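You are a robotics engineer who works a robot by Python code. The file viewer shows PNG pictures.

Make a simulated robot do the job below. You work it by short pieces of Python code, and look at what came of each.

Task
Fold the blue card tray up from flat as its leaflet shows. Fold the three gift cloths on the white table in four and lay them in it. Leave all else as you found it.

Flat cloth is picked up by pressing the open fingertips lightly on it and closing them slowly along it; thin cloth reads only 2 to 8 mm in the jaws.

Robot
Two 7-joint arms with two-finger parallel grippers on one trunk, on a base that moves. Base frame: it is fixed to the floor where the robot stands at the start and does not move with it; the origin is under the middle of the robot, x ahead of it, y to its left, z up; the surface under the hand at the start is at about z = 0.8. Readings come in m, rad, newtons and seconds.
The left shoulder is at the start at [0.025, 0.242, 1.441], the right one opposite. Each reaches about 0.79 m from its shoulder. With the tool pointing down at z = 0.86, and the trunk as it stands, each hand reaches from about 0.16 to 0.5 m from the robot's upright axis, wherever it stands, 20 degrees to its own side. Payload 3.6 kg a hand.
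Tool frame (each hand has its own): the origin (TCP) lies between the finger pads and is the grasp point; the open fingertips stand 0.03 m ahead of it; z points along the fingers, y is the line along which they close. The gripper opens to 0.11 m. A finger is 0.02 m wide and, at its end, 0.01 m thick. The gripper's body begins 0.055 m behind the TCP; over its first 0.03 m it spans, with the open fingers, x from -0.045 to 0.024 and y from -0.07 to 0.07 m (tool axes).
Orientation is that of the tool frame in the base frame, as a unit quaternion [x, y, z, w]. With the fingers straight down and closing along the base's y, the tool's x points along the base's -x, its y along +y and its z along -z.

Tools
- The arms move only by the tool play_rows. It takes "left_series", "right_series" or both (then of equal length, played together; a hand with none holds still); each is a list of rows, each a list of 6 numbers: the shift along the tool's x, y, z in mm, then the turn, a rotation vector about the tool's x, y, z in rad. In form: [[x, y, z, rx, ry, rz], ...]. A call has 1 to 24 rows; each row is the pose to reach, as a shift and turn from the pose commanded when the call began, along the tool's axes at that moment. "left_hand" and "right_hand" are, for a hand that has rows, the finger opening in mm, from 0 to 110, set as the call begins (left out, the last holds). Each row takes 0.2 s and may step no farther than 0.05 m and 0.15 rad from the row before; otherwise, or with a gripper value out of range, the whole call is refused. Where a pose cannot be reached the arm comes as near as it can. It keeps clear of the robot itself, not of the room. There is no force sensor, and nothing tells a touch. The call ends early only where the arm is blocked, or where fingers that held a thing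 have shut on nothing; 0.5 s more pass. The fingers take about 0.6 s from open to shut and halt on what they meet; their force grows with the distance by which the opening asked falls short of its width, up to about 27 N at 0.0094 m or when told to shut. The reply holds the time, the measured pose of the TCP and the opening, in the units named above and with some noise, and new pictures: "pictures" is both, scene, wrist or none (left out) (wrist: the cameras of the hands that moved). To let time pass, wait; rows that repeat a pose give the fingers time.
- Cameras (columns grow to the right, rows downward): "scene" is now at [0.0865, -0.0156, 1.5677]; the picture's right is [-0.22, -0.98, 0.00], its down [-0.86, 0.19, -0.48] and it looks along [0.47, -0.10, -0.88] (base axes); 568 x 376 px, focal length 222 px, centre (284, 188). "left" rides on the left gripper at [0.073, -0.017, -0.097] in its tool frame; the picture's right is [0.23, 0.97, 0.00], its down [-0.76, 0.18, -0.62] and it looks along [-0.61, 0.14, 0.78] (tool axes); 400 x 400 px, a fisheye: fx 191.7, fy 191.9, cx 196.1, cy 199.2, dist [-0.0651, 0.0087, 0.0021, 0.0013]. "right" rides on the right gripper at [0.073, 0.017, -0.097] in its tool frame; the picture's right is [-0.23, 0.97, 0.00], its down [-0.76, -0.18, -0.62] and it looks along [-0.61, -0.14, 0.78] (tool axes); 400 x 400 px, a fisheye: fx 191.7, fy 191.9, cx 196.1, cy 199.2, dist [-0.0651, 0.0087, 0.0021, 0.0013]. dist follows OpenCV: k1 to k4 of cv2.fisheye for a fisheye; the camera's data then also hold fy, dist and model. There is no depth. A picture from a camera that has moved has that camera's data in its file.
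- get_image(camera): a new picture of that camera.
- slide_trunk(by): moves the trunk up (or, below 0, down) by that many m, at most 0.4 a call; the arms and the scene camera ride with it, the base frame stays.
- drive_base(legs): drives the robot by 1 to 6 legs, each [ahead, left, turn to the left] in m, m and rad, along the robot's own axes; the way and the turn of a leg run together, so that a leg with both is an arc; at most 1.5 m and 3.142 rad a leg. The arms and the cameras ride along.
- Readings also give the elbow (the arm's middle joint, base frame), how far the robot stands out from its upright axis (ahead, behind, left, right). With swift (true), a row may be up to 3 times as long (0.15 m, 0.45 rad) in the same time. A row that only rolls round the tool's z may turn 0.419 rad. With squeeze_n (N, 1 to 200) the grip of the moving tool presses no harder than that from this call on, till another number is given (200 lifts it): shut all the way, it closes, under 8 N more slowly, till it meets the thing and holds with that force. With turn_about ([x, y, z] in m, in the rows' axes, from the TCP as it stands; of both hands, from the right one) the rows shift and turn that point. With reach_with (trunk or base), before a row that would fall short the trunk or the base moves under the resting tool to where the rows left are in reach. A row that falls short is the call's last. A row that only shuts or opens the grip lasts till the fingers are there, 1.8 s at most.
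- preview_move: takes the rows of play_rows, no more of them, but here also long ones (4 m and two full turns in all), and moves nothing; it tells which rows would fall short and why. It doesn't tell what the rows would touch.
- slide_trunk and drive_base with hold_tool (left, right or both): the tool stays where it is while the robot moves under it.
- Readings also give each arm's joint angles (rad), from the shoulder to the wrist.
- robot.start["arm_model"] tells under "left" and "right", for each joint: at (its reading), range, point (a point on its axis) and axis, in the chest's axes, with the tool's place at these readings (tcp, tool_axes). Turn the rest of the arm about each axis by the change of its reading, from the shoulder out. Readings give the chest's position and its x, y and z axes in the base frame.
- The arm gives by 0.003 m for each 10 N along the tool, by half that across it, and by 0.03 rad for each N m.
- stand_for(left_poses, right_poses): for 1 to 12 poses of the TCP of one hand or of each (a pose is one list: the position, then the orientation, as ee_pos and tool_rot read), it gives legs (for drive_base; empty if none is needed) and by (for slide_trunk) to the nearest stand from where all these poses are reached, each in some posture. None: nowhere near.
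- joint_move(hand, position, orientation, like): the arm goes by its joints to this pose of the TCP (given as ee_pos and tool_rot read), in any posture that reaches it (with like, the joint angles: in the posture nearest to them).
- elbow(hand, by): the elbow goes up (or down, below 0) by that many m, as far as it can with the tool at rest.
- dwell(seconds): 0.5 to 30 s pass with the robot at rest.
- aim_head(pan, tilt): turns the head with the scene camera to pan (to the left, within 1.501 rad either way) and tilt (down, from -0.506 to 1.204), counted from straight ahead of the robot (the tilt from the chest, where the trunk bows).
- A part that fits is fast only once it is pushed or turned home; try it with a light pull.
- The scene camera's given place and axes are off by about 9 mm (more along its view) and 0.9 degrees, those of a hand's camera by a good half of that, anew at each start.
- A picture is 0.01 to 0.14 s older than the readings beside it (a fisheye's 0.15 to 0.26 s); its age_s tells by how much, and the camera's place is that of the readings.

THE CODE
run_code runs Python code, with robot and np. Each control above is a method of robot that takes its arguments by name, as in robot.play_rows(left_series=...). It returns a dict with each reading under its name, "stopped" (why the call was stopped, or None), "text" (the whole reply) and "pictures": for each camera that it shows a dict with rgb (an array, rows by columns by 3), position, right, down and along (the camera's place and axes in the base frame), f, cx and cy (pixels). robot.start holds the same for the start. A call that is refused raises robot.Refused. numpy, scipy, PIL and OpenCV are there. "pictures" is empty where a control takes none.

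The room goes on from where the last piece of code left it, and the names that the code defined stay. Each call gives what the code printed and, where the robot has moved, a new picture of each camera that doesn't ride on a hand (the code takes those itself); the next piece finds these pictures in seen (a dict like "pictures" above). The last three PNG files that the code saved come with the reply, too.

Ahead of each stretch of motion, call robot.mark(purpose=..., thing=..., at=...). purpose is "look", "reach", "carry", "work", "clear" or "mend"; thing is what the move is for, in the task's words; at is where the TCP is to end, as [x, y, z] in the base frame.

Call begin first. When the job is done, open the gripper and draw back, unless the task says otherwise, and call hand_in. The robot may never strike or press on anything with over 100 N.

Request:
begin()

```text
The code runs in /workdir/runs/start0.
t: 0.0
left_ee_pos: [0.4072, 0.038, 1.004]
left_tool_rot: [-0.001, 1.0, -0.003, -0.003]
left_width: 0.11
left_joint angles: [0.374, -0.155, -0.487, 1.389, 0.838, -2.227, 1.312]
left_elbow: [0.157, 0.18, 1.1641]
right_ee_pos: [0.4145, -0.2896, 0.9621]
right_tool_rot: [-0.002, 1.0, 0.004, 0.0]
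right_width: 0.11
right_joint angles: [0.278, -0.093, 0.274, 1.457, 2.285, 2.082, 2.171]
right_elbow: [0.133, -0.2209, 1.1481]
trunk travel left (down, up): [-0.554, 0.209]
robot x, y, heading: [0.0012, -0.0013, 0.002]
stands out: [0.47, 0.27, 0.3, 0.36]
chest position: [0.0053, -0.0, 1.4411]
chest axes: [[0.9999, 0.0, -0.0143], [0.0, 1.0, 0.0001], [0.0143, -0.0001, 0.9999]]
head pan, tilt: [-0.22, 1.07]
at 0 s; pictures: scene
```

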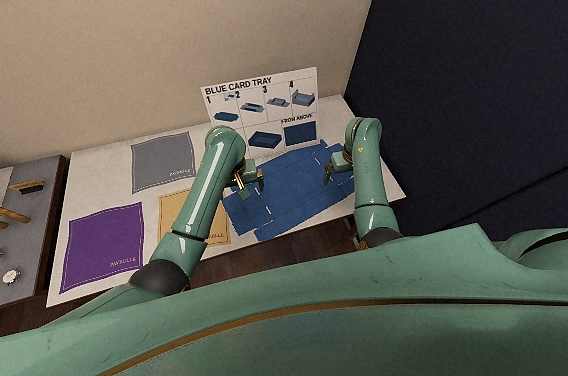

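```python
from PIL import Image
import cv2, time
print(robot.start.keys())
print(robot.start['arm_model'])
def save(p,name,scale=1,crop=None):
    im=Image.fromarray(p['rgb'])
    if crop: im=im.crop(crop)
    if scale!=1: im=im.resize((int(im.width*scale),int(im.height*scale)),Image.LANCZOS)
    im.save(name)
s=robot.get_image(camera='scene'); print(s.keys()); print(s['text'])
ps=s['pictures']['scene']; print({k:v for k,v in ps.items() if k!='rgb'})
l=robot.get_image(camera='left')['pictures']['left']; r=robot.get_image(camera='right')['pictures']['right']
print({k:v for k,v in l.items() if k!='rgb'})
save(ps,'s.png',5,(180,55,420,255)); save(l,'l.png',2.5); save(r,'r.png',2.5)
```

```text
dict_keys(['stopped', 'text', 't', 'left_ee_pos', 'left_tool_rot', 'left_width', 'left_joint angles', 'left_elbow', 'right_ee_pos', 'right_tool_rot', 'right_width', 'right_joint angles', 'right_elbow', 'trunk travel left (down, up)', 'robot x, y, heading', 'stands out', 'chest position', 'chest axes', 'head pan, tilt', 'pictures', 'arm_model'])
{'left': {'at': [0.37385, -0.15533, -0.48764, 1.38946, 0.83758, -2.22687, 1.31249], 'range': [[-1.15192, 2.96706], [-0.40143, 2.56563], [-2.56563, 2.56563], [0.03491, 2.51327], [-2.86234, 2.86234], [-2.86234, 2.86234], [-3.00197, 3.00197]], 'point': [[0.0195, 0.1738, 0.0002], [0.0195, 0.2418, 0.0002], [0.0533, 0.2273, -0.0858], [0.1554, 0.18, -0.2753], [0.2397, 0.1335, -0.2836], [0.4057, 0.0389, -0.2409], [0.4063, 0.0386, -0.2959]], 'axis': [[0.0, -1.0, 0.0001], [0.9308, 0.0, 0.3655], [-0.3611, 0.1548, 0.9196], [-0.4861, -0.8728, -0.044], [-0.8479, 0.4832, -0.2181], [-0.8419, -0.2199, 0.4927], [-0.0101, 0.0047, 0.9999]], 'slides': [False, False, False, False, False, False, False], 'tcp': [0.4076, 0.038, -0.4309], 'tool_axes': [[-1.0, -0.0013,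 -0.0101], [-0.0012, 1.0, -0.0047], [0.0101, -0.0047, -0.9999]]}, 'right': {'at': [0.27716, -0.09285, 0.27419, 1.45718, 2.28411, 2.08218, 2.17067], 'range': [[-1.15192, 2.96706], [-0.40143, 2.56563], [-2.56563, 2.56563], [0.03491, 2.51327], [-2.86234, 2.86234], [-2.86234, 2.86234], [-3.00197, 3.00197]], 'point': [[0.0195, -0.1736, 0.0003], [0.0195, -0.2416, 0.0003], [0.045, -0.2329, -0.0894], [0.1318, -0.2205, -0.2915], [0.2249, -0.2407, -0.3081], [0.4124, -0.2911, -0.2828], [0.4133, -0.2906, -0.3378]], 'axis': [[0.0, -1.0, 0.0001], [-0.9617, 0.0, -0.2739], [0.2728, 0.0927, -0.9576], [-0.2359, -0.9585, -0.16], [0.9576, -0.2573, 0.1294], [0.7208, 0.4947, -0.4855], [0.0152, 0.0077, -0.9999]], 'slides': [False, False, False, False, False, False, False], 'tcp': [0.4153, -0.2896, -0.4728], 'tool_axes': [[-0.9999, -0.0029, -0.0152], [-0.003, 1.0, 0.0077], [0.0152, 0.0077, -0.9999]]}}
dict_keys(['stopped', 'text', 'taken', 'pictures'])
taken
{'position': array([ 0.0865, -0.0156,  1.5677]), 'right': array([-0.2177, -0.976 ,  0.    ]), 'down': array([-0.8566,  0.1911, -0.4793]), 'along': array([ 0.4678, -0.1044, -0.8777]), 'f': 222.1, 'cx': 284.0, 'cy': 188.0, 'age_s': 0.043}
{'position': array([0.3345, 0.0214, 1.1017]), 'right': array([-0.2286,  0.9735, -0.0028]), 'down': array([0.7646, 0.1813, 0.6185]), 'along': array([ 0.6027,  0.1393, -0.7857]), 'f': 191.7, 'cx': 196.1, 'cy': 199.2, 'fy': 191.9, 'dist': array([-0.0651,  0.0087,  0.0021,  0.0013]), 'model': 'fisheye', 'age_s': 0.177}
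at 0 s; pictures: s.png, l.png, r.png
```

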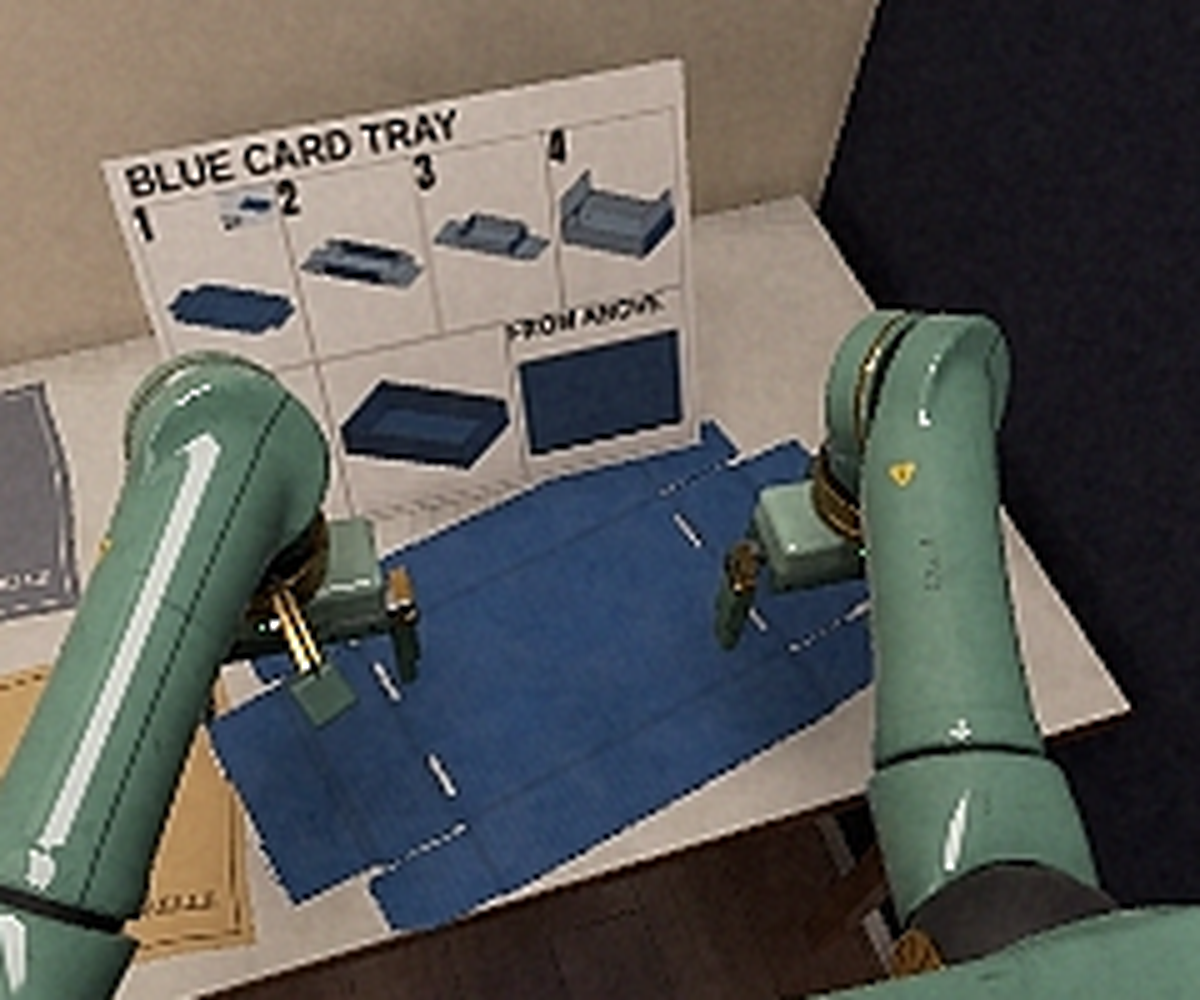

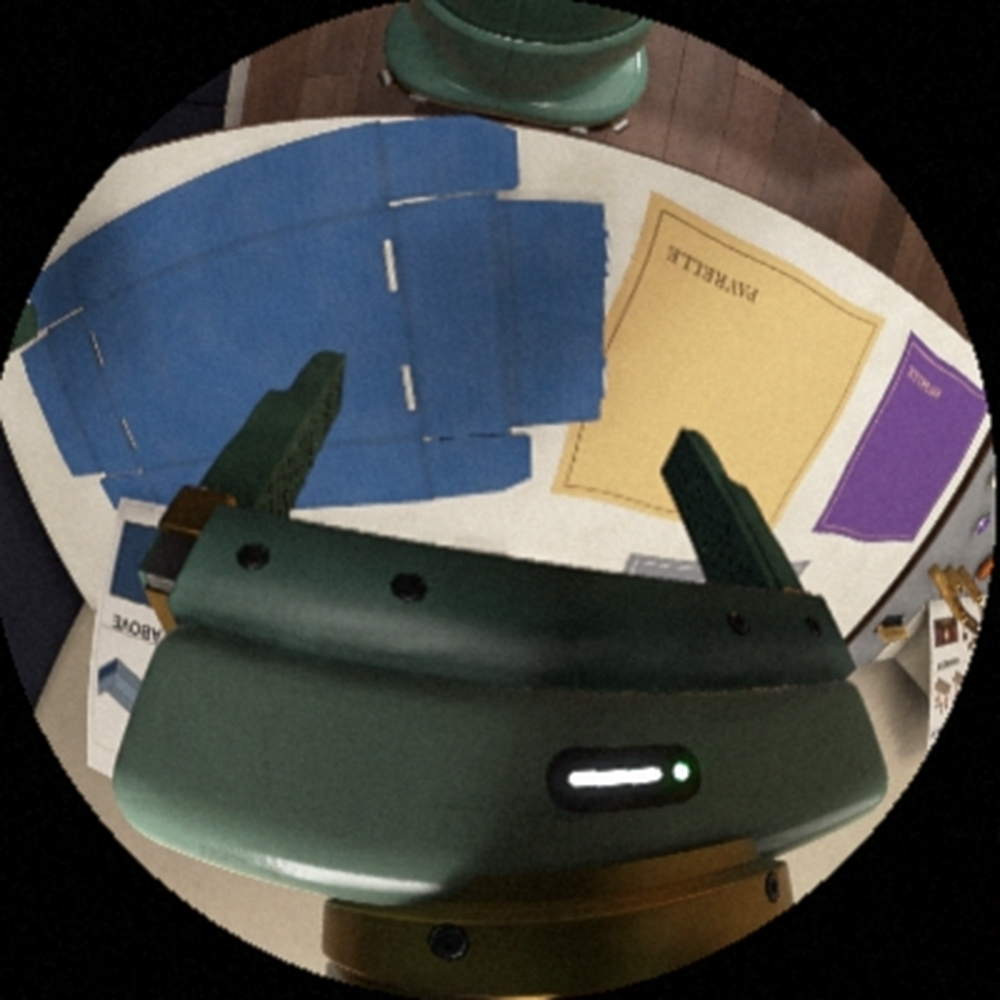

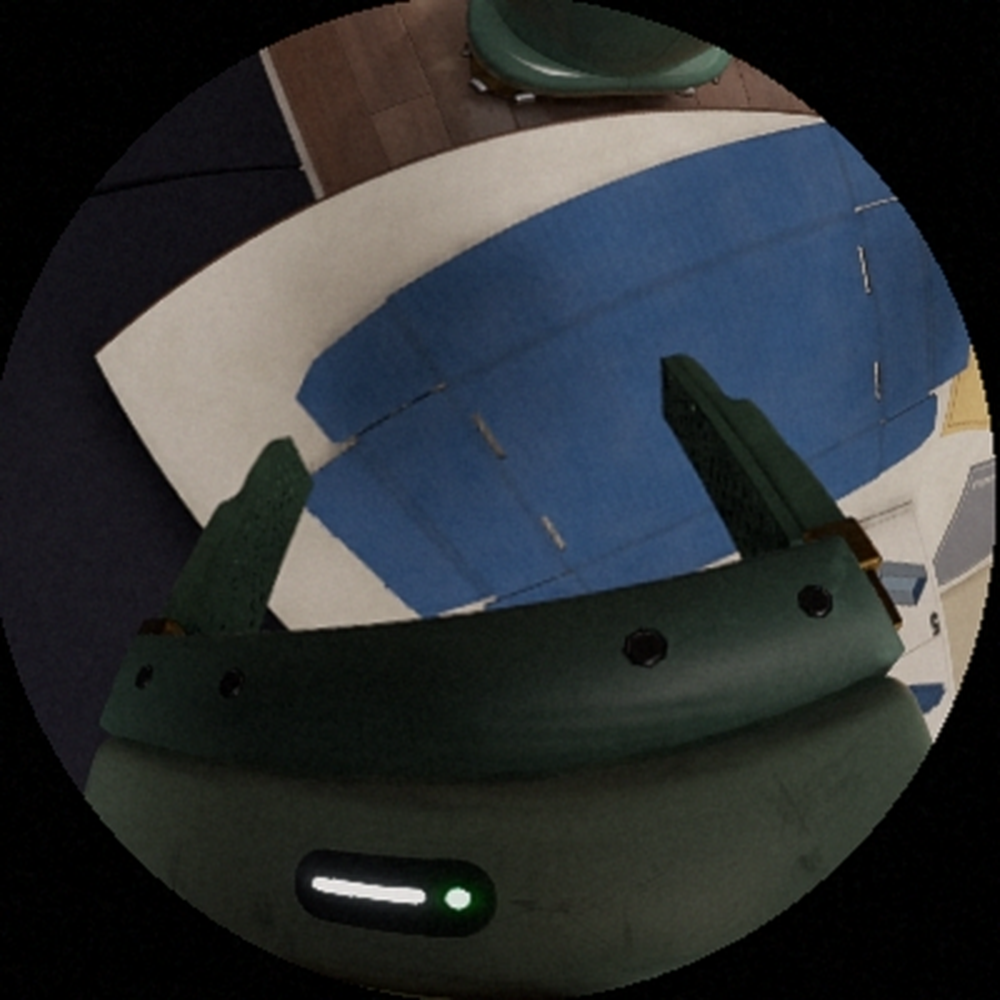

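```python
from scipy.spatial.transform import Rotation as Rot
def grab(cam,n=1):
    acc=None
    for i in range(n):
        p=robot.get_image(camera=cam)['pictures'][cam]
        acc=p['rgb'].astype(np.float32) if acc is None else acc+p['rgb']
    p=dict(p); p['rgb']=np.clip(acc/n+0.5,0,255).astype(np.uint8); return p
def proj(p,X):
    X=np.asarray(X,float); d=X-np.array(p['position'])
    x=d@np.array(p['right']); y=d@np.array(p['down']); z=d@np.array(p['along'])
    if p.get('model')=='fisheye':
        r=np.hypot(x,y)+1e-12; th=np.arctan2(r,z); k=p['dist']
        td=th*(1+k[0]*th**2+k[1]*th**4+k[2]*th**6+k[3]*th**8)
        return np.stack([p['cx']+p['f']*td*x/r,p['cy']+p['fy']*td*y/r],-1)
    z=np.where(z>1e-3,z,1e-3)
    return np.stack([p['cx']+p['f']*x/z,p['cy']+p['f']*y/z],-1)
def ray(p,u,v):
    if p.get('model')=='fisheye':
        a=(u-p['cx'])/p['f']; b=(v-p['cy'])/p['fy']; td=np.hypot(a,b)+1e-12; k=p['dist']; th=td
        for i in range(20):
            f=th*(1+k[0]*th**2+k[1]*th**4+k[2]*th**6+k[3]*th**8)-td
            th-=f/(1+3*k[0]*th**2+5*k[1]*th**4+7*k[2]*th**6+9*k[3]*th**8)
        d=np.array([np.sin(th)*a/td,np.sin(th)*b/td,np.cos(th)])
    else:
        d=np.array([(u-p['cx'])/p['f'],(v-p['cy'])/p['f'],1.0])
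    w=d[0]*np.array(p['right'])+d[1]*np.array(p['down'])+d[2]*np.array(p['along'])
    return w/np.linalg.norm(w)
def hit(p,u,v,z=0.8):
    d=ray(p,u,v); o=np.array(p['position']); return o+d*(z-o[2])/d[2]
def tri(obs):
    A=np.zeros((3,3)); b=np.zeros(3)
    for p,u,v in obs:
        d=ray(p,u,v); M=np.eye(3)-np.outer(d,d); A+=M; b+=M@np.array(p['position'])
    X=np.linalg.solve(A,b)
    return X,[float(np.linalg.norm(np.cross(X-np.array(p['position']),ray(p,u,v)))) for p,u,v in obs]
def ortho(p,xr,yr,z=0.8,res=0.001,grid=0.05,gain=1.0):
    # picture up = +x, picture right = -y
    xs=np.arange(xr[1],xr[0],-res); ys=np.arange(yr[1],yr[0],-res)
    Y,X=np.meshgrid(ys,xs); P=np.stack([X,Y,np.full_like(X,z)],-1)
    uv=proj(p,P).astype(np.float32)
    im=cv2.remap(p['rgb'],uv[...,0],uv[...,1],cv2.INTER_CUBIC)
    im=np.clip(im.astype(float)*gain,0,255).astype(np.uint8)
    if grid:
        ov=im.copy()
        for x in np.arange(np.ceil(xr[0]/grid)*grid,xr[1],grid):
            r=int(round((xr[1]-x)/res)); cv2.line(ov,(0,r),(im.shape[1],r),(255,255,0),1); cv2.putText(im,'%.2f'%x,(2,r-2),0,0.45,(255,0,0),1); cv2.putText(ov,'%.2f'%x,(2,r-2),0,0.45,(255,0,0),1)
        for y in np.arange(np.ceil(yr[0]/grid)*grid,yr[1],grid):
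            c=int(round((yr[1]-y)/res)); cv2.line(ov,(c,0),(c,im.shape[0]),(255,255,0),1); cv2.putText(im,'%.2f'%y,(c+2,12),0,0.45,(255,0,0),1); cv2.putText(ov,'%.2f'%y,(c+2,12),0,0.45,(255,0,0),1)
        im=cv2.addWeighted(im,0.7,ov,0.3,0)
    return im
def sv(im,name): Image.fromarray(im).save(name)
t0=time.time()
S0=grab('scene',12); L0=grab('left',8); R0=grab('right',8); print(time.time()-t0)
save(S0,'s.png',9,(195,60,330,165))
sv(ortho(S0,(0.2,0.9),(-0.55,0.8),res=0.001),'o.png')
```

```text
6.750945568084717
at 0 s; pictures: s.png, o.png
```

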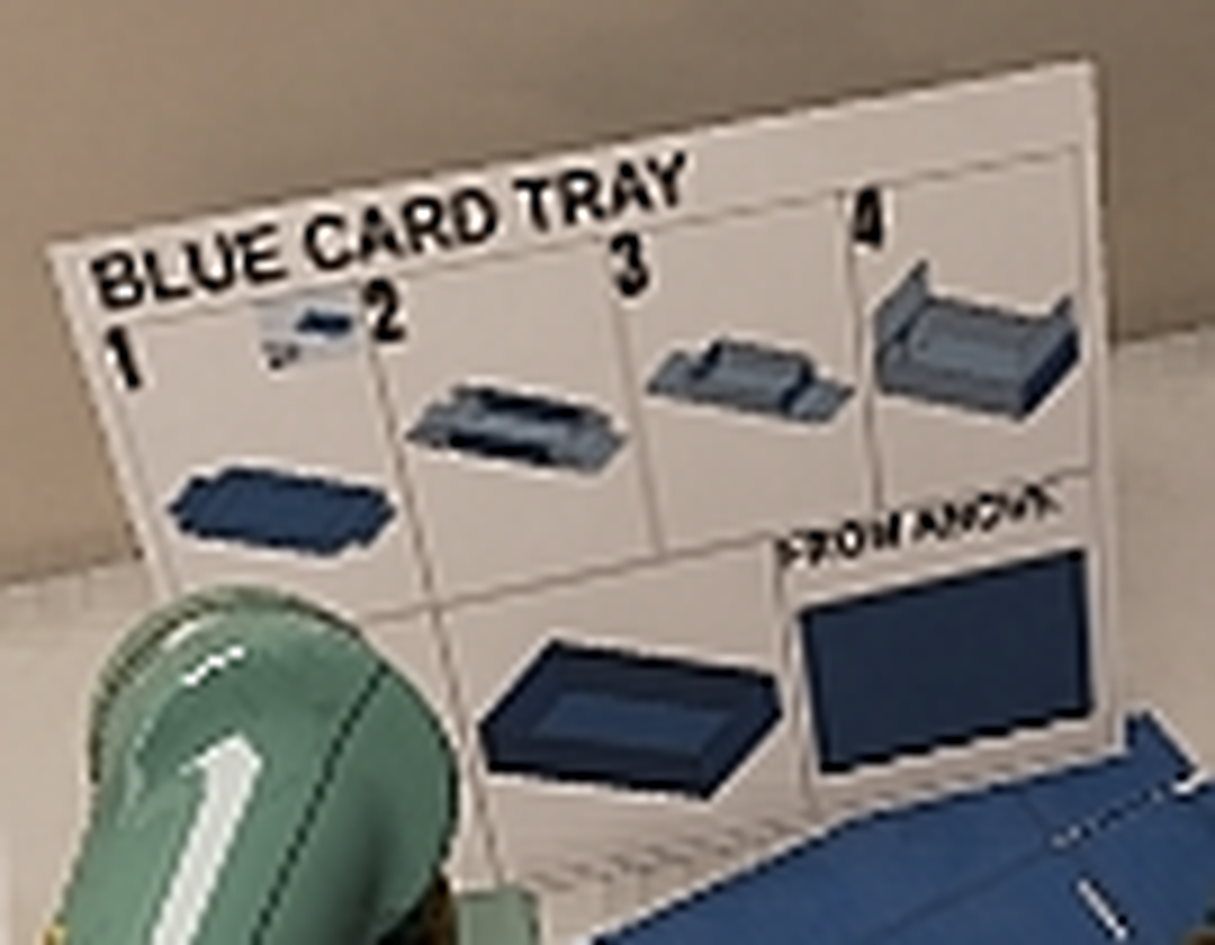

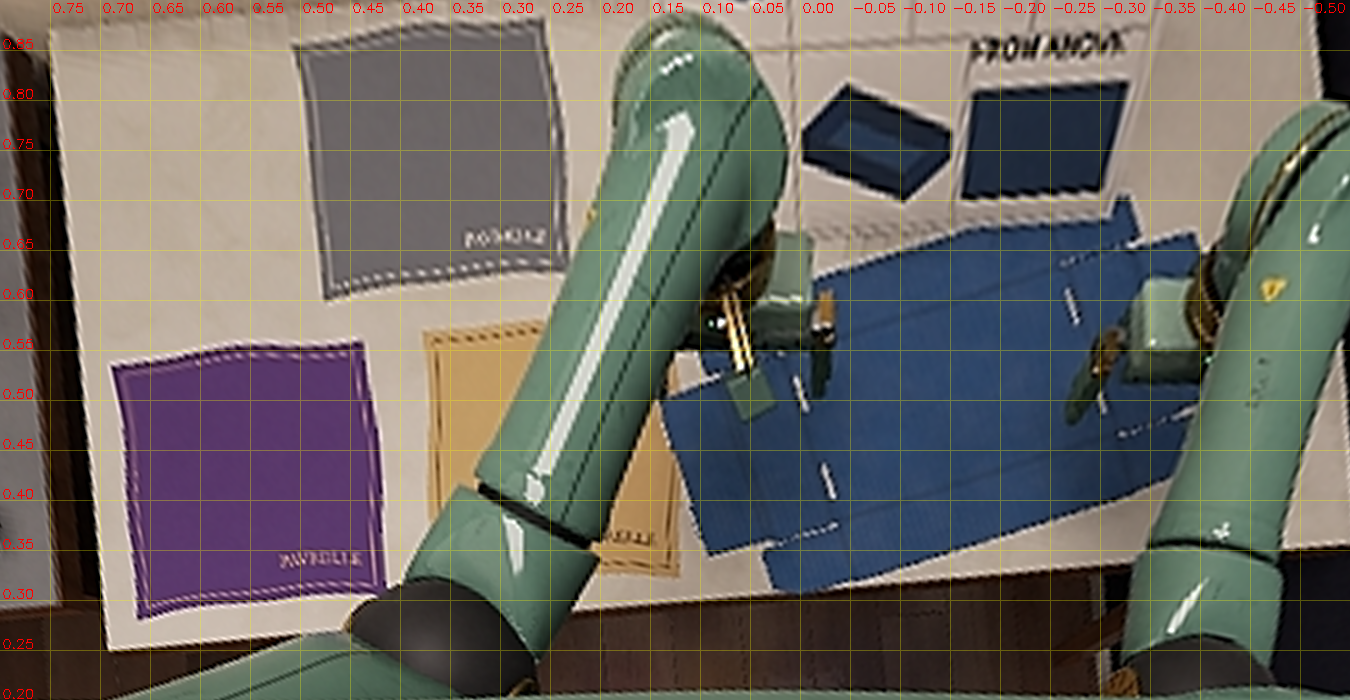

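```python
sv(ortho(L0,(0.25,0.8),(-0.55,0.45),res=0.0007),'ol.png')
sv(ortho(R0,(0.25,0.8),(-0.55,0.45),res=0.0007,gain=1.4),'or.png')
sv(ortho(S0,(0.25,0.8),(-0.55,0.45),res=0.0007,gain=1.3),'os.png')
```

```text
at 0 s; pictures: ol.png, or.png, os.png
```

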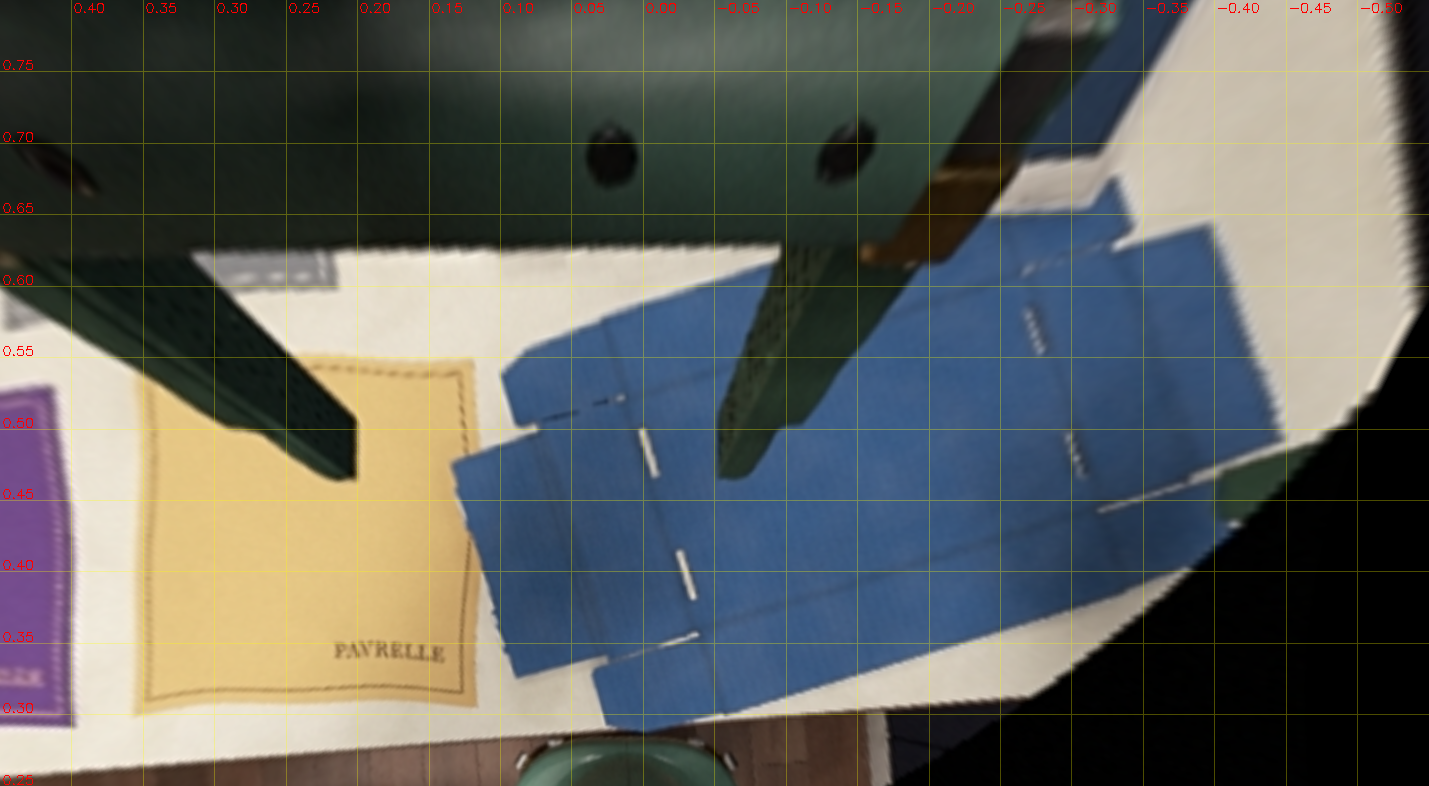

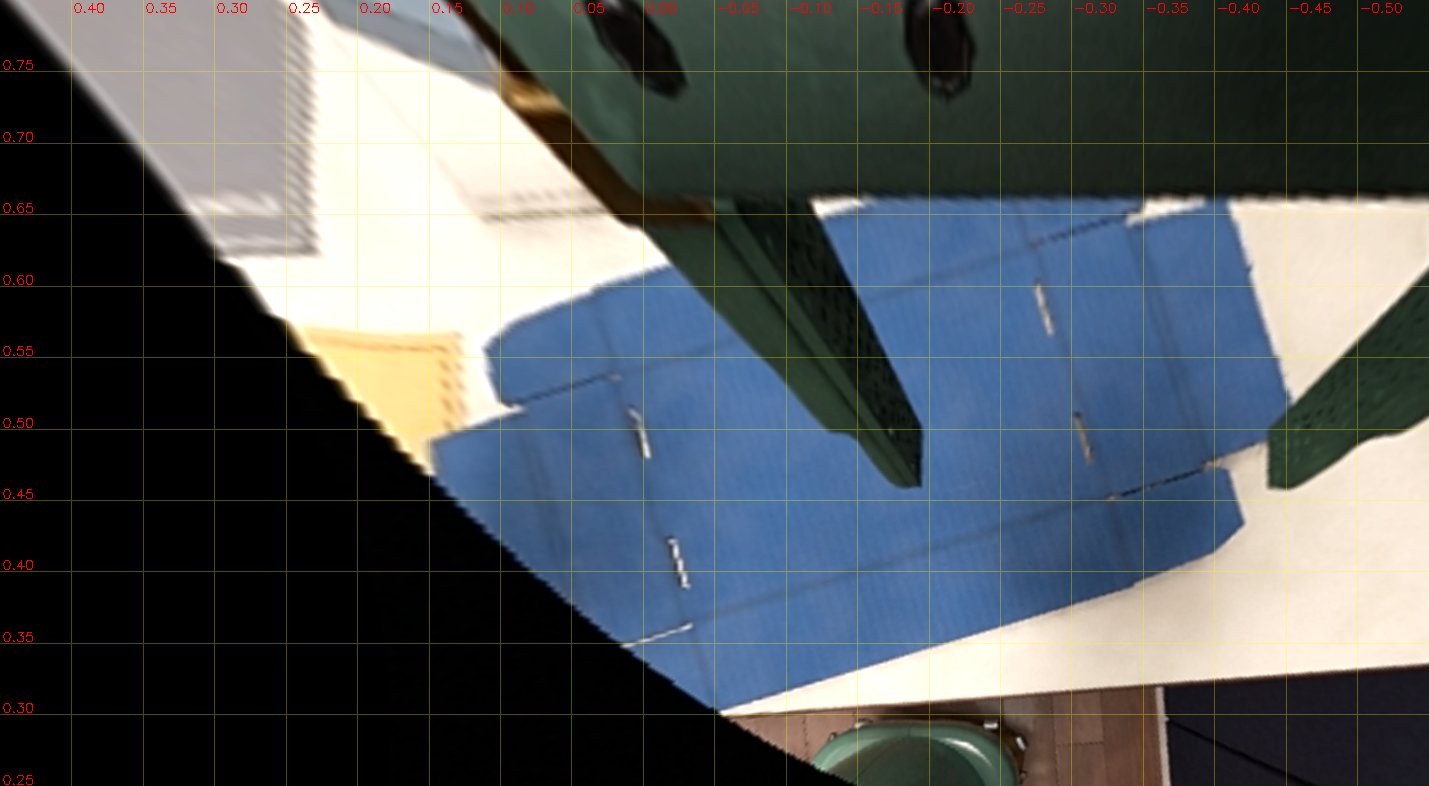

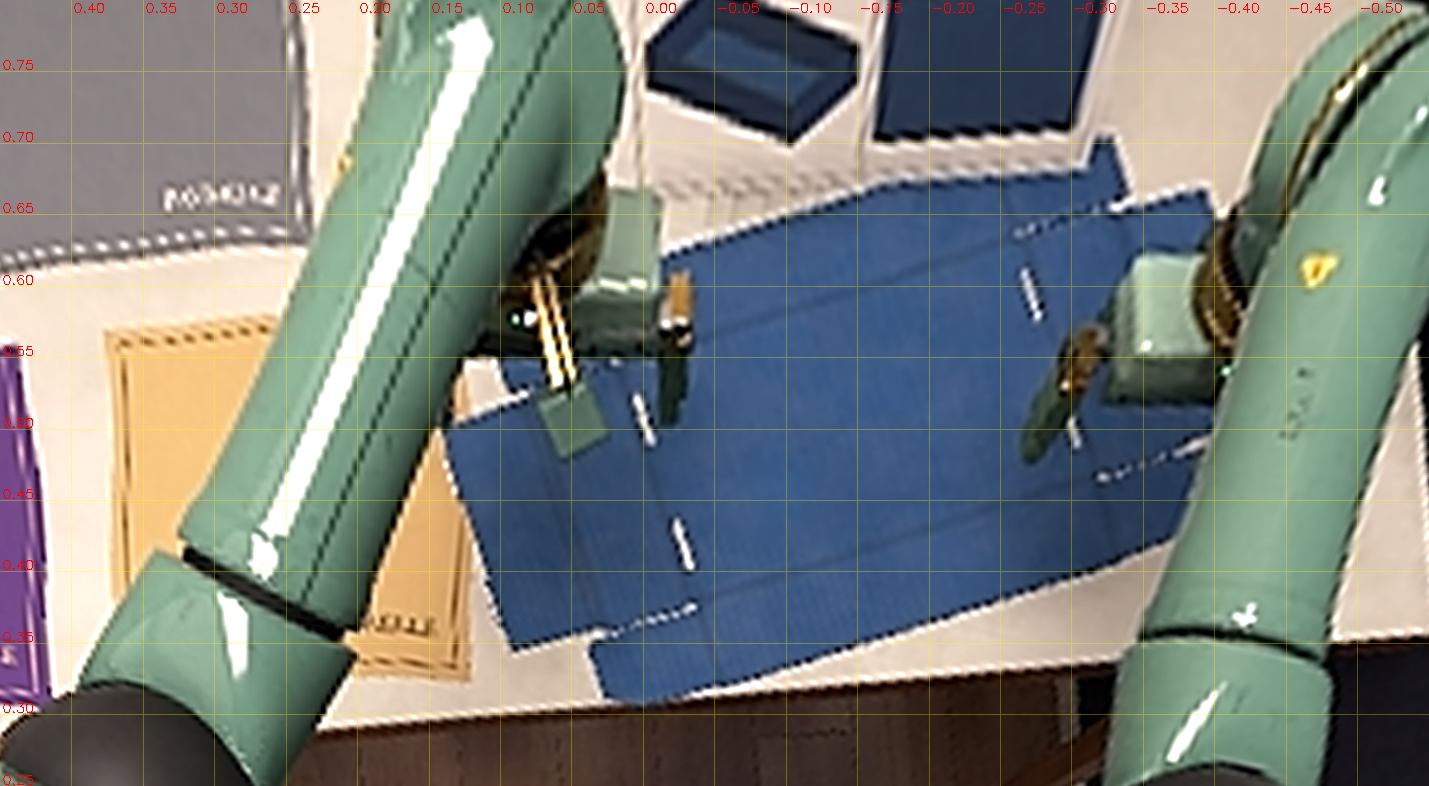

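```python
st=robot.start
def pose(h,st):
    return np.array(st[h+'_ee_pos']),Rot.from_quat(st[h+'_tool_rot']).as_matrix()
def overlay(p,pts,scale,crop,gain=1.0,lines=None):
    im=Image.fromarray(np.clip(p['rgb']*gain,0,255).astype(np.uint8)).crop(crop); im=np.array(im.resize((im.width*scale,im.height*scale),Image.BICUBIC))
    for X in pts:
        u,v=proj(p,X); cv2.circle(im,(int((u+0.5-crop[0])*scale),int((v+0.5-crop[1])*scale)),3,(255,0,0),-1)
    return im
for h,p in (('left',L0),('right',R0)):
    P,Rm=pose(h,st)
    pts=[P+Rm@np.array([x,s*y,z]) for x in(-0.01,0.01) for s in(-1,1) for y in(0.055,0.065) for z in (0.03,0.0)]
    sv(overlay(p,pts,5,(50,110,350,270),gain=2.0),h+'.png')
```

```text
at 0 s; pictures: left.png, right.png
```

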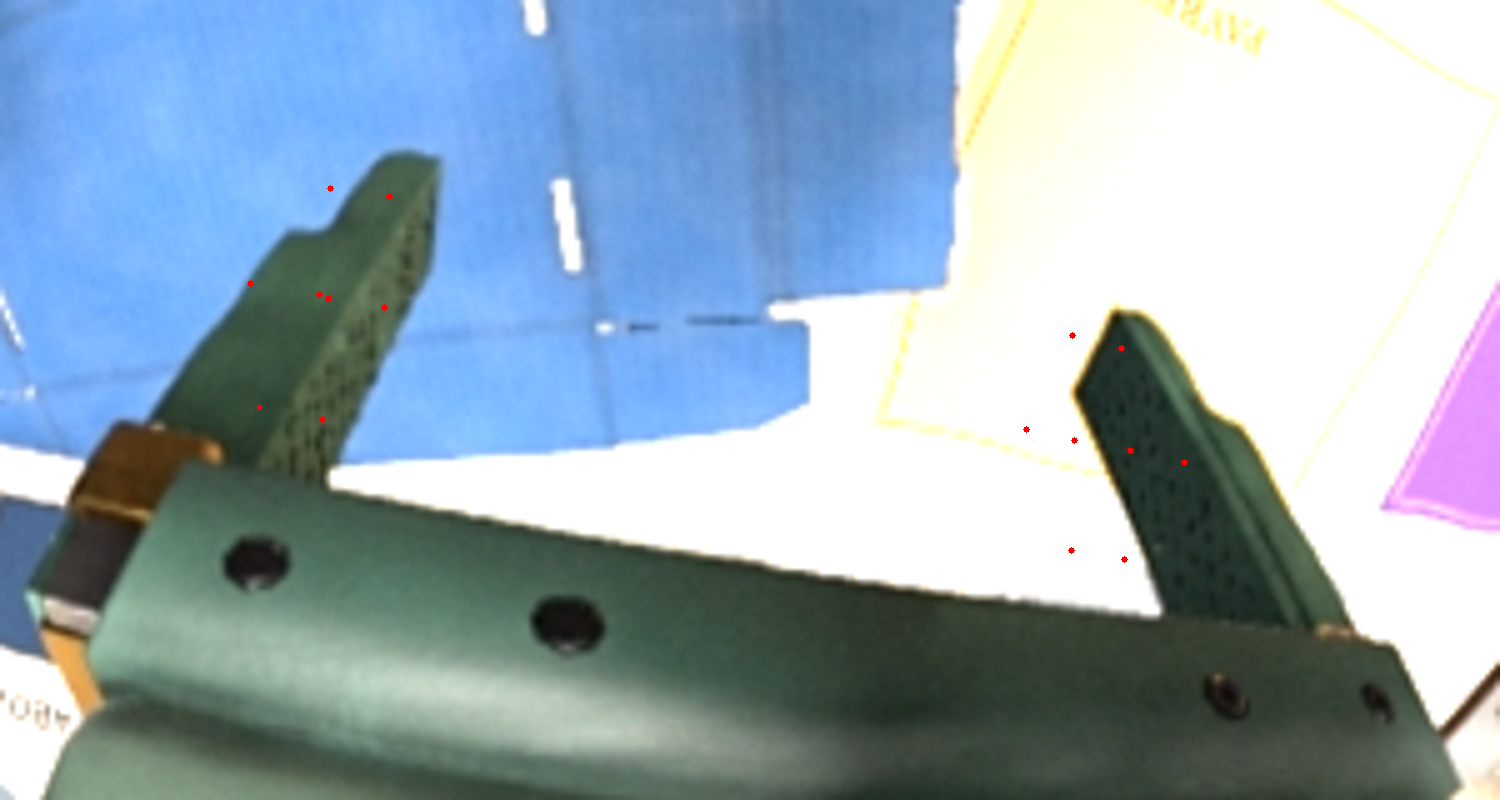

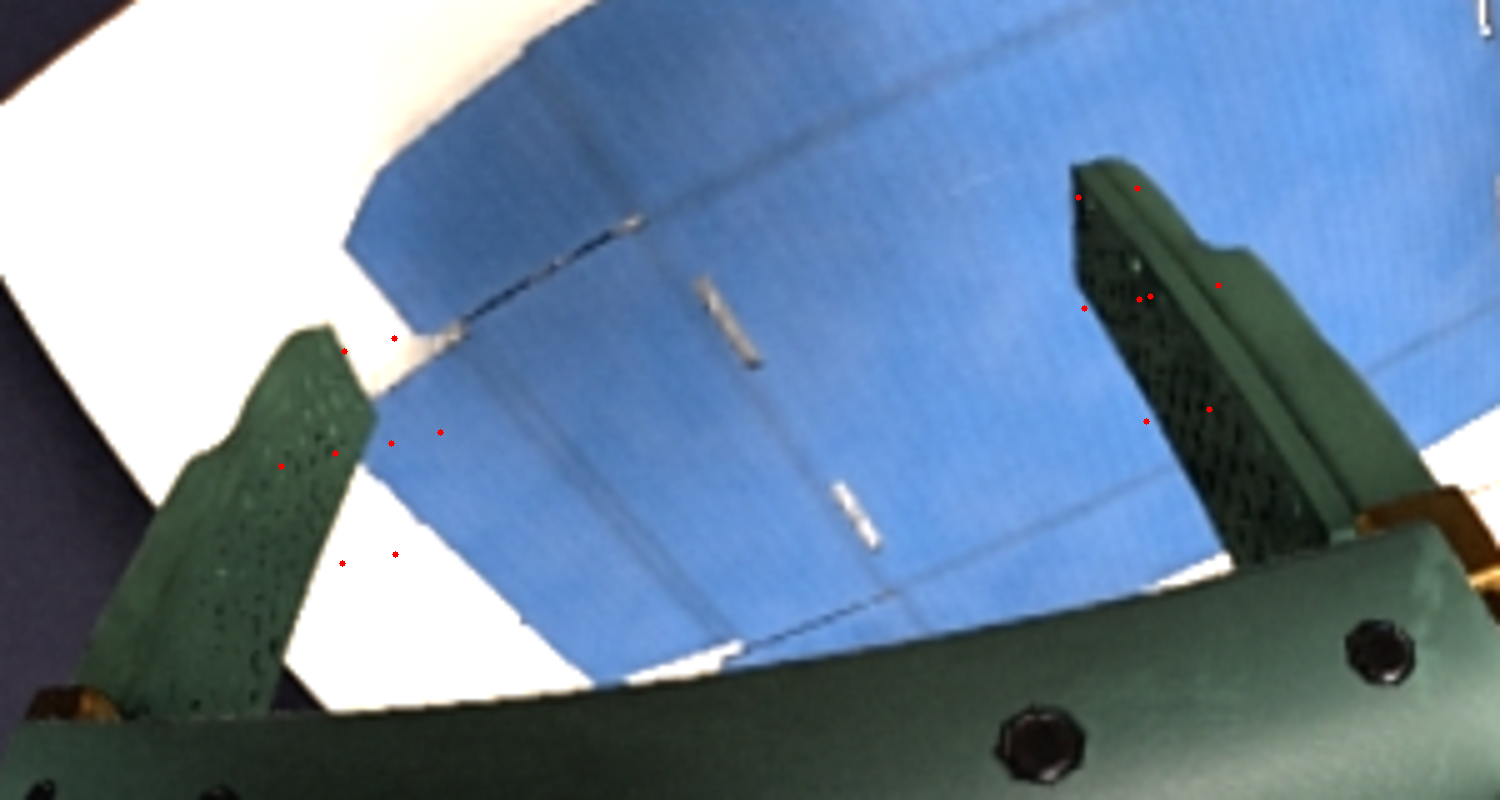

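```python
from scipy.optimize import least_squares
def corr(p,c):
    # c: translation (camera axes, m), rotvec (camera axes)
    A=np.stack([p['right'],p['down'],p['along']],1); U,_,Vt=np.linalg.svd(A); A=U@Vt
    q=dict(p); q['position']=np.array(p['position'])+A@c[:3]
    B=A@Rot.from_rotvec(c[3:6]).as_matrix(); q['right'],q['down'],q['along']=B.T
    return q
def o2p(p,c,r,xr1=0.8,yr1=0.45,res=0.0007,z=0.8): return proj(p,[xr1-r*res,yr1-c*res,z])
F={ 'sLf':((649,453),(639,433),(644,419)),'sLn':((686,574),(678,563),(683,544)),'sRf':((1034,330),(1044,309),(1031,294)),'sRn':((1076,453),(1084,438),None),
'cnl':((697,635),(691,626),(696,607)),'cnr':((1099,511),(1110,498),(1098,478)),'cfr':((1022,272),(1031,245),(1015,235)),'cfl':((624,398),(619,376),None),
'yfr':((474,360),(461,333),None),'ynr':((477,707),None,(470,680)),'yfl':((135,365),None,(105,332)),'gnr':((337,288),(318,253),(308,245))}
G={'iwLf':((452,464),(429,442),(443,429)),'iwLn':((517,677),None,(512,651)),'iwRf':((1212,223),None,(1206,188)),'earNL':((593,671),None,(588,647)),'earFL':((501,374),(484,348),None),'earFR':((1115,176),None,(1109,136)),'wFL':((604,318),(594,289),None),'wNL':((725,714),(720,710),None)}
cams0=[L0,R0,S0]
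fing={0:[((0.01,-0.055,0.03),(440,158)),((-0.01,-0.055,0.03),(432,270)),((0.01,0.055,0.03),(1116,310)),((-0.01,0.055,0.03),(1074,394))],
1:[((0.01,-0.055,0.03),(328,324)),((-0.01,-0.055,0.03),(376,410)),((0.01,0.055,0.03),(1071,166)),((-0.01,0.055,0.03),(1077,278))]}
names=list(F)
def resid(v):
    cs=[corr(cams0[i],v[6*i:6*i+6]) for i in range(3)]
    off=[v[18:21],v[21:24],np.zeros(3)]; zt=v[24]; out=[]
    for i,h in enumerate(('left','right')):
        P,Rm=pose(h,st)
        for X,(a,b) in fing[i]:
            out+=list((proj(cs[i],P+Rm@np.array(X))-np.array([50+a/5-0.5,110+b/5-0.5]))/0.7)
    for k,n in enumerate(names):
        X=np.array([v[25+2*k],v[26+2*k],zt])
        for i in range(3):
            if F[n][i]: out+=list((proj(cs[i],X-off[i])-o2p(cams0[i],*F[n][i]))/0.5)
    for i in range(2): out+=list(v[6*i:6*i+3]/0.004)+list(v[6*i+3:6*i+6]/0.007)
    out+=list(v[12:15]/0.006)+list(v[15:18]/0.01)+list(v[18:24]/0.002)+[(zt-0.8)/0.02]
    return np.array(out)
v0=np.r_[np.zeros(24),0.8,np.concatenate([[0.8-F[n][0][1]*0.0007,0.45-F[n][0][0]*0.0007] for n in names])]
sol=least_squares(resid,v0,x_scale=0.01); v=sol.x
np.set_printoptions(precision=4,suppress=True,linewidth=150)
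print(v[:18].reshape(3,6),v[18:25],sol.cost); print(np.round(sol.fun,1))
print('sd z',np.sqrt(np.linalg.inv(sol.jac.T@sol.jac)[24,24]))
for k,n in enumerate(names): print(n,v[25+2*k:27+2*k])
CAL={'left':v[0:6].copy(),'right':v[6:12].copy(),'scene':v[12:18].copy()}
cs=[corr(cams0[i],v[6*i:6*i+6]) for i in range(3)]
cs[0]['position']=cs[0]['position']+v[18:21]; cs[1]['position']=cs[1]['position']+v[21:24]
for n in G:
    print(n,tri([(cs[i],*o2p(cams0[i],*G[n][i])) for i in range(3) if G[n][i]]))
```

```text
[[-0.0097  0.0032  0.0007 -0.0145  0.0089  0.0014]
 [ 0.0047  0.0018  0.0129 -0.0009  0.0113 -0.0046]
 [-0.0019  0.0037  0.0077 -0.0037  0.0122  0.0043]] [ 0.0023  0.0013  0.0018 -0.0024 -0.0015 -0.0009  0.8038] 37.953872741706526
[ 0.3 -0.3 -0.3  0.5  0.4 -1.6 -1.   1.1  0.4 -2.3  1.1  2.3 -0.5 -1.4 -0.4  1.9  0.2  0.3 -1.  -0.3 -0.7  0.4  0.1 -0.4 -0.6  0.5 -0.5  0.4  0.1
 -0.4 -0.   0.3 -0.2 -0.1  0.6 -0.1 -0.2  0.1 -0.5 -0.2  0.2  0.  -0.8  0.  -0.5  0.3 -0.  -0.3 -0.5 -0.3  0.8  0.1 -0.3 -0.5  0.4 -0.6 -0.4 -0.
  0.8  0.1 -0.2  0.2  0.4 -0.2 -0.1  0.4  0.2  0.7  0.2 -0.3  0.  -0.5  0.7  1.2  1.1 -0.4  1.9 -0.  -2.4  0.8  0.2 -2.1  1.3  0.2  1.2  0.4  3.2
 -0.1  1.6 -0.7 -0.3  0.6  1.3 -0.4  1.2  0.4  1.2  0.7  0.9 -1.2 -0.8 -0.4  0.2]
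sd z 0.0029600292469311434
sLf [ 0.4949 -0.0077]
sLn [ 0.4092 -0.034 ]
sRf [ 0.5802 -0.2758]
sRn [ 0.4942 -0.3033]
cnl [ 0.3667 -0.0422]
cnr [ 0.4542 -0.3207]
cfr [ 0.6217 -0.2668]
cfl [0.5337 0.0095]
yfr [0.5614 0.1159]
ynr [0.3162 0.1119]
yfl [0.5579 0.3589]
gnr [0.6148 0.2161]
iwLf (array([0.4859, 0.1285, 0.8083]), [0.0012136097066619955, 0.00028658136430854053, 0.0012223836544683025])
iwLn (array([0.3369, 0.0833, 0.805 ]), [0.0003431576228376001, 0.0003431576228375434])
iwRf (array([ 0.6521, -0.3965,  0.8056]), [0.0012303890133160262, 0.001230389013316229])
earNL (array([0.3414, 0.0312, 0.7983]), [0.00013036166345477165, 0.00013036166345479968])
earFL (array([0.5499, 0.0963, 0.8057]), [0.00013451294788070745, 0.0001345129478806781])
earFR (array([ 0.6856, -0.3294,  0.8068]), [0.00016762075043858307, 0.00016762075043857464])
wFL (array([0.5902, 0.0241, 0.8048]), [0.0002848331769233161, 0.00028483317692337603])
wNL (array([ 0.3113, -0.0617,  0.8026]), [0.0004974204063295241, 0.0004974204063294805])
at 0 s; pictures: none, as the robot has not moved
```

```python
def planeview(p,O,U,V,ur,vr,res=0.0005,grid=0.02,gain=1.0):
    us=np.arange(ur[0],ur[1],res); vs=np.arange(vr[1],vr[0],-res)
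    A,B=np.meshgrid(us,vs); P=np.array(O)+A[...,None]*np.array(U)+B[...,None]*np.array(V)
    uv=proj(p,P).astype(np.float32)
    im=cv2.remap(p['rgb'],uv[...,0],uv[...,1],cv2.INTER_CUBIC)
    im=np.clip(im.astype(float)*gain,0,255).astype(np.uint8)
    if grid:
        ov=im.copy()
        for x in np.arange(np.ceil(vr[0]/grid)*grid,vr[1],grid):
            r=int(round((vr[1]-x)/res)); cv2.line(ov,(0,r),(im.shape[1],r),(255,255,0),1)
            for I in(im,ov): cv2.putText(I,'%d'%round(x*1000),(2,r-2),0,0.4,(255,0,0),1)
        for y in np.arange(np.ceil(ur[0]/grid)*grid,ur[1],grid):
            c=int(round((y-ur[0])/res)); cv2.line(ov,(c,0),(c,im.shape[0]),(255,255,0),1)
            for I in(im,ov): cv2.putText(I,'%d'%round(y*1000),(c+1,12),0,0.35,(255,0,0),1)
        im=cv2.addWeighted(im,0.82,ov,0.18,0)
    return im
a=np.radians(17.4); U=np.array([np.sin(a),-np.cos(a),0]); V=np.array([np.cos(a),np.sin(a),0]); O=np.array([0.4941,-0.155,0.8038])
sv(planeview(cs[0],O,U,V,(-0.3,0.02),(-0.17,0.17),res=0.0003,gain=1.3),'a.png')
sv(planeview(cs[1],O,U,V,(-0.02,0.3),(-0.17,0.17),res=0.0003,gain=1.7),'b.png')
sv(planeview(cs[2],O,U,V,(-0.35,0.35),(-0.2,0.25),res=0.0005,gain=1.4),'c.png')
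```

```text
at 0 s; pictures: a.png, b.png, c.png
```

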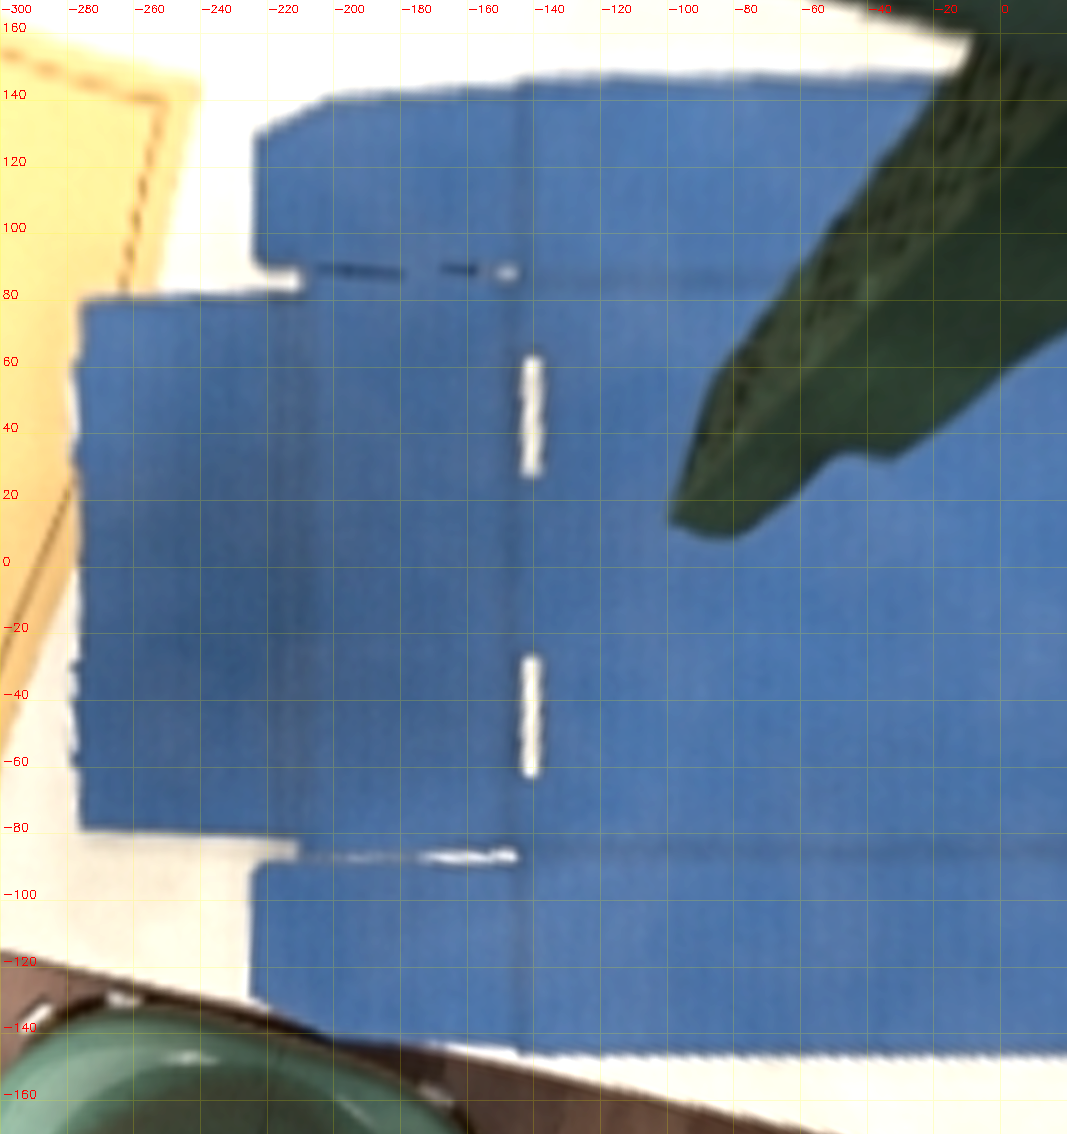

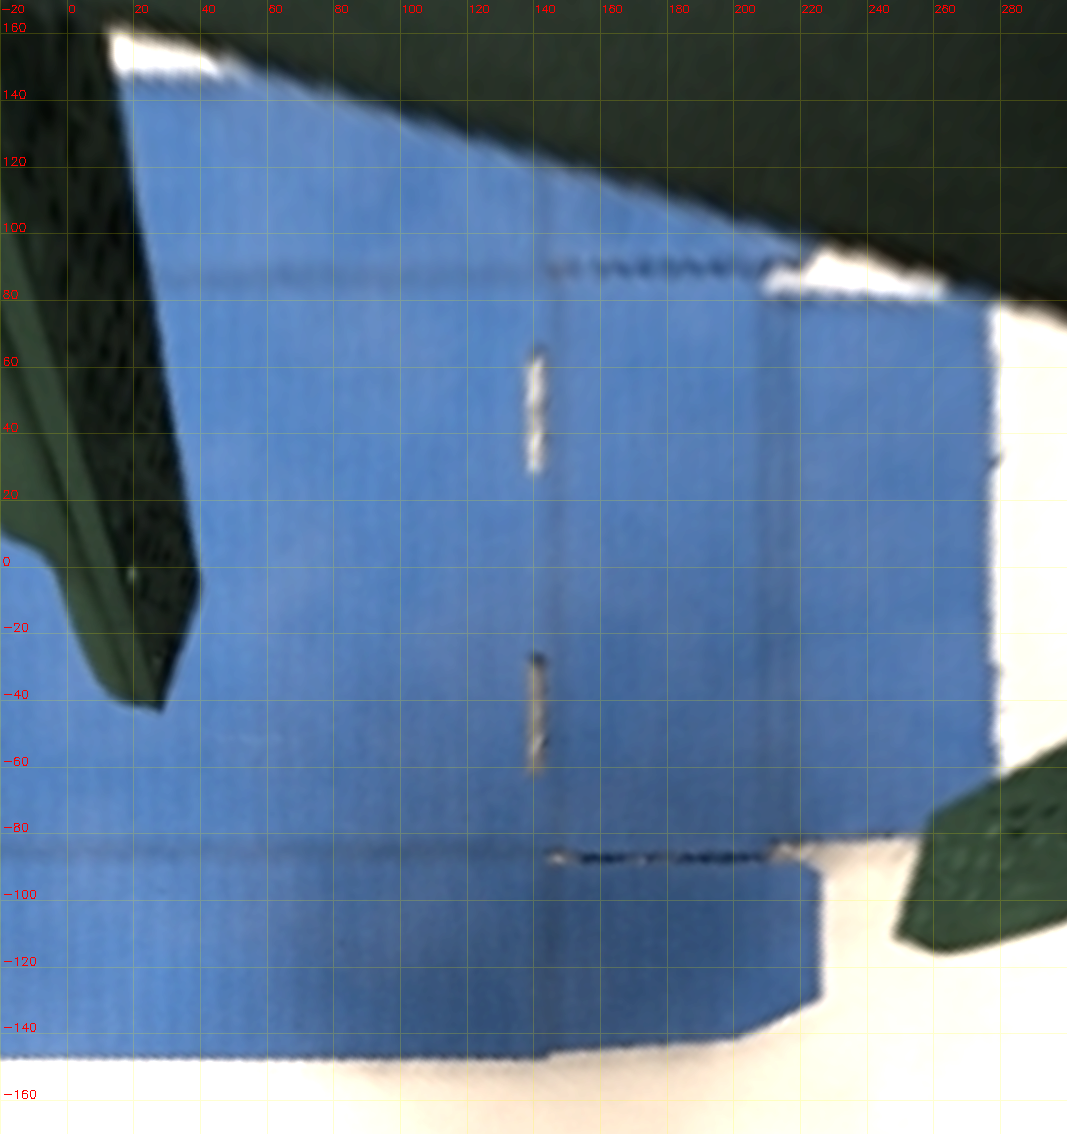

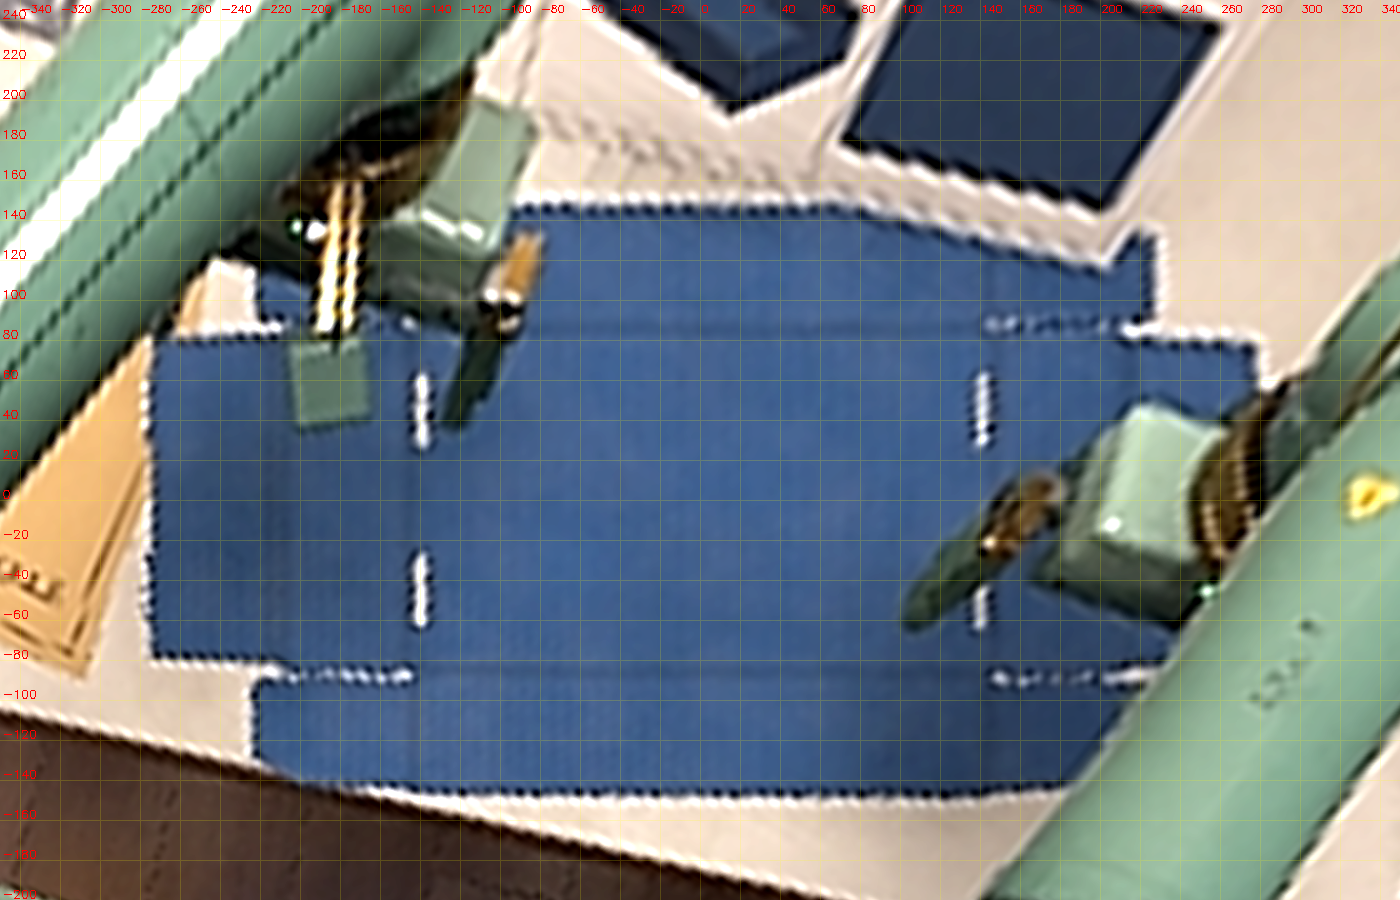

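```python
print(tri([(cs[0],*o2p(L0,1092,207)),(cs[2],*o2p(S0,1090,168))]))
print(hit(cs[1],*o2p(R0,485,218),z=0.803))
save(L0,'a.png',8,(10,180,110,330)); 
save(R0,'b.png',8,(310,170,400,310))
save(S0,'c.png',2.5)
```

```text
(array([ 0.6675, -0.3177,  0.803 ]), [0.0007207831111692319, 0.0007207831111692161])
[0.6399 0.101  0.803 ]
at 0 s; pictures: a.png, b.png, c.png
```

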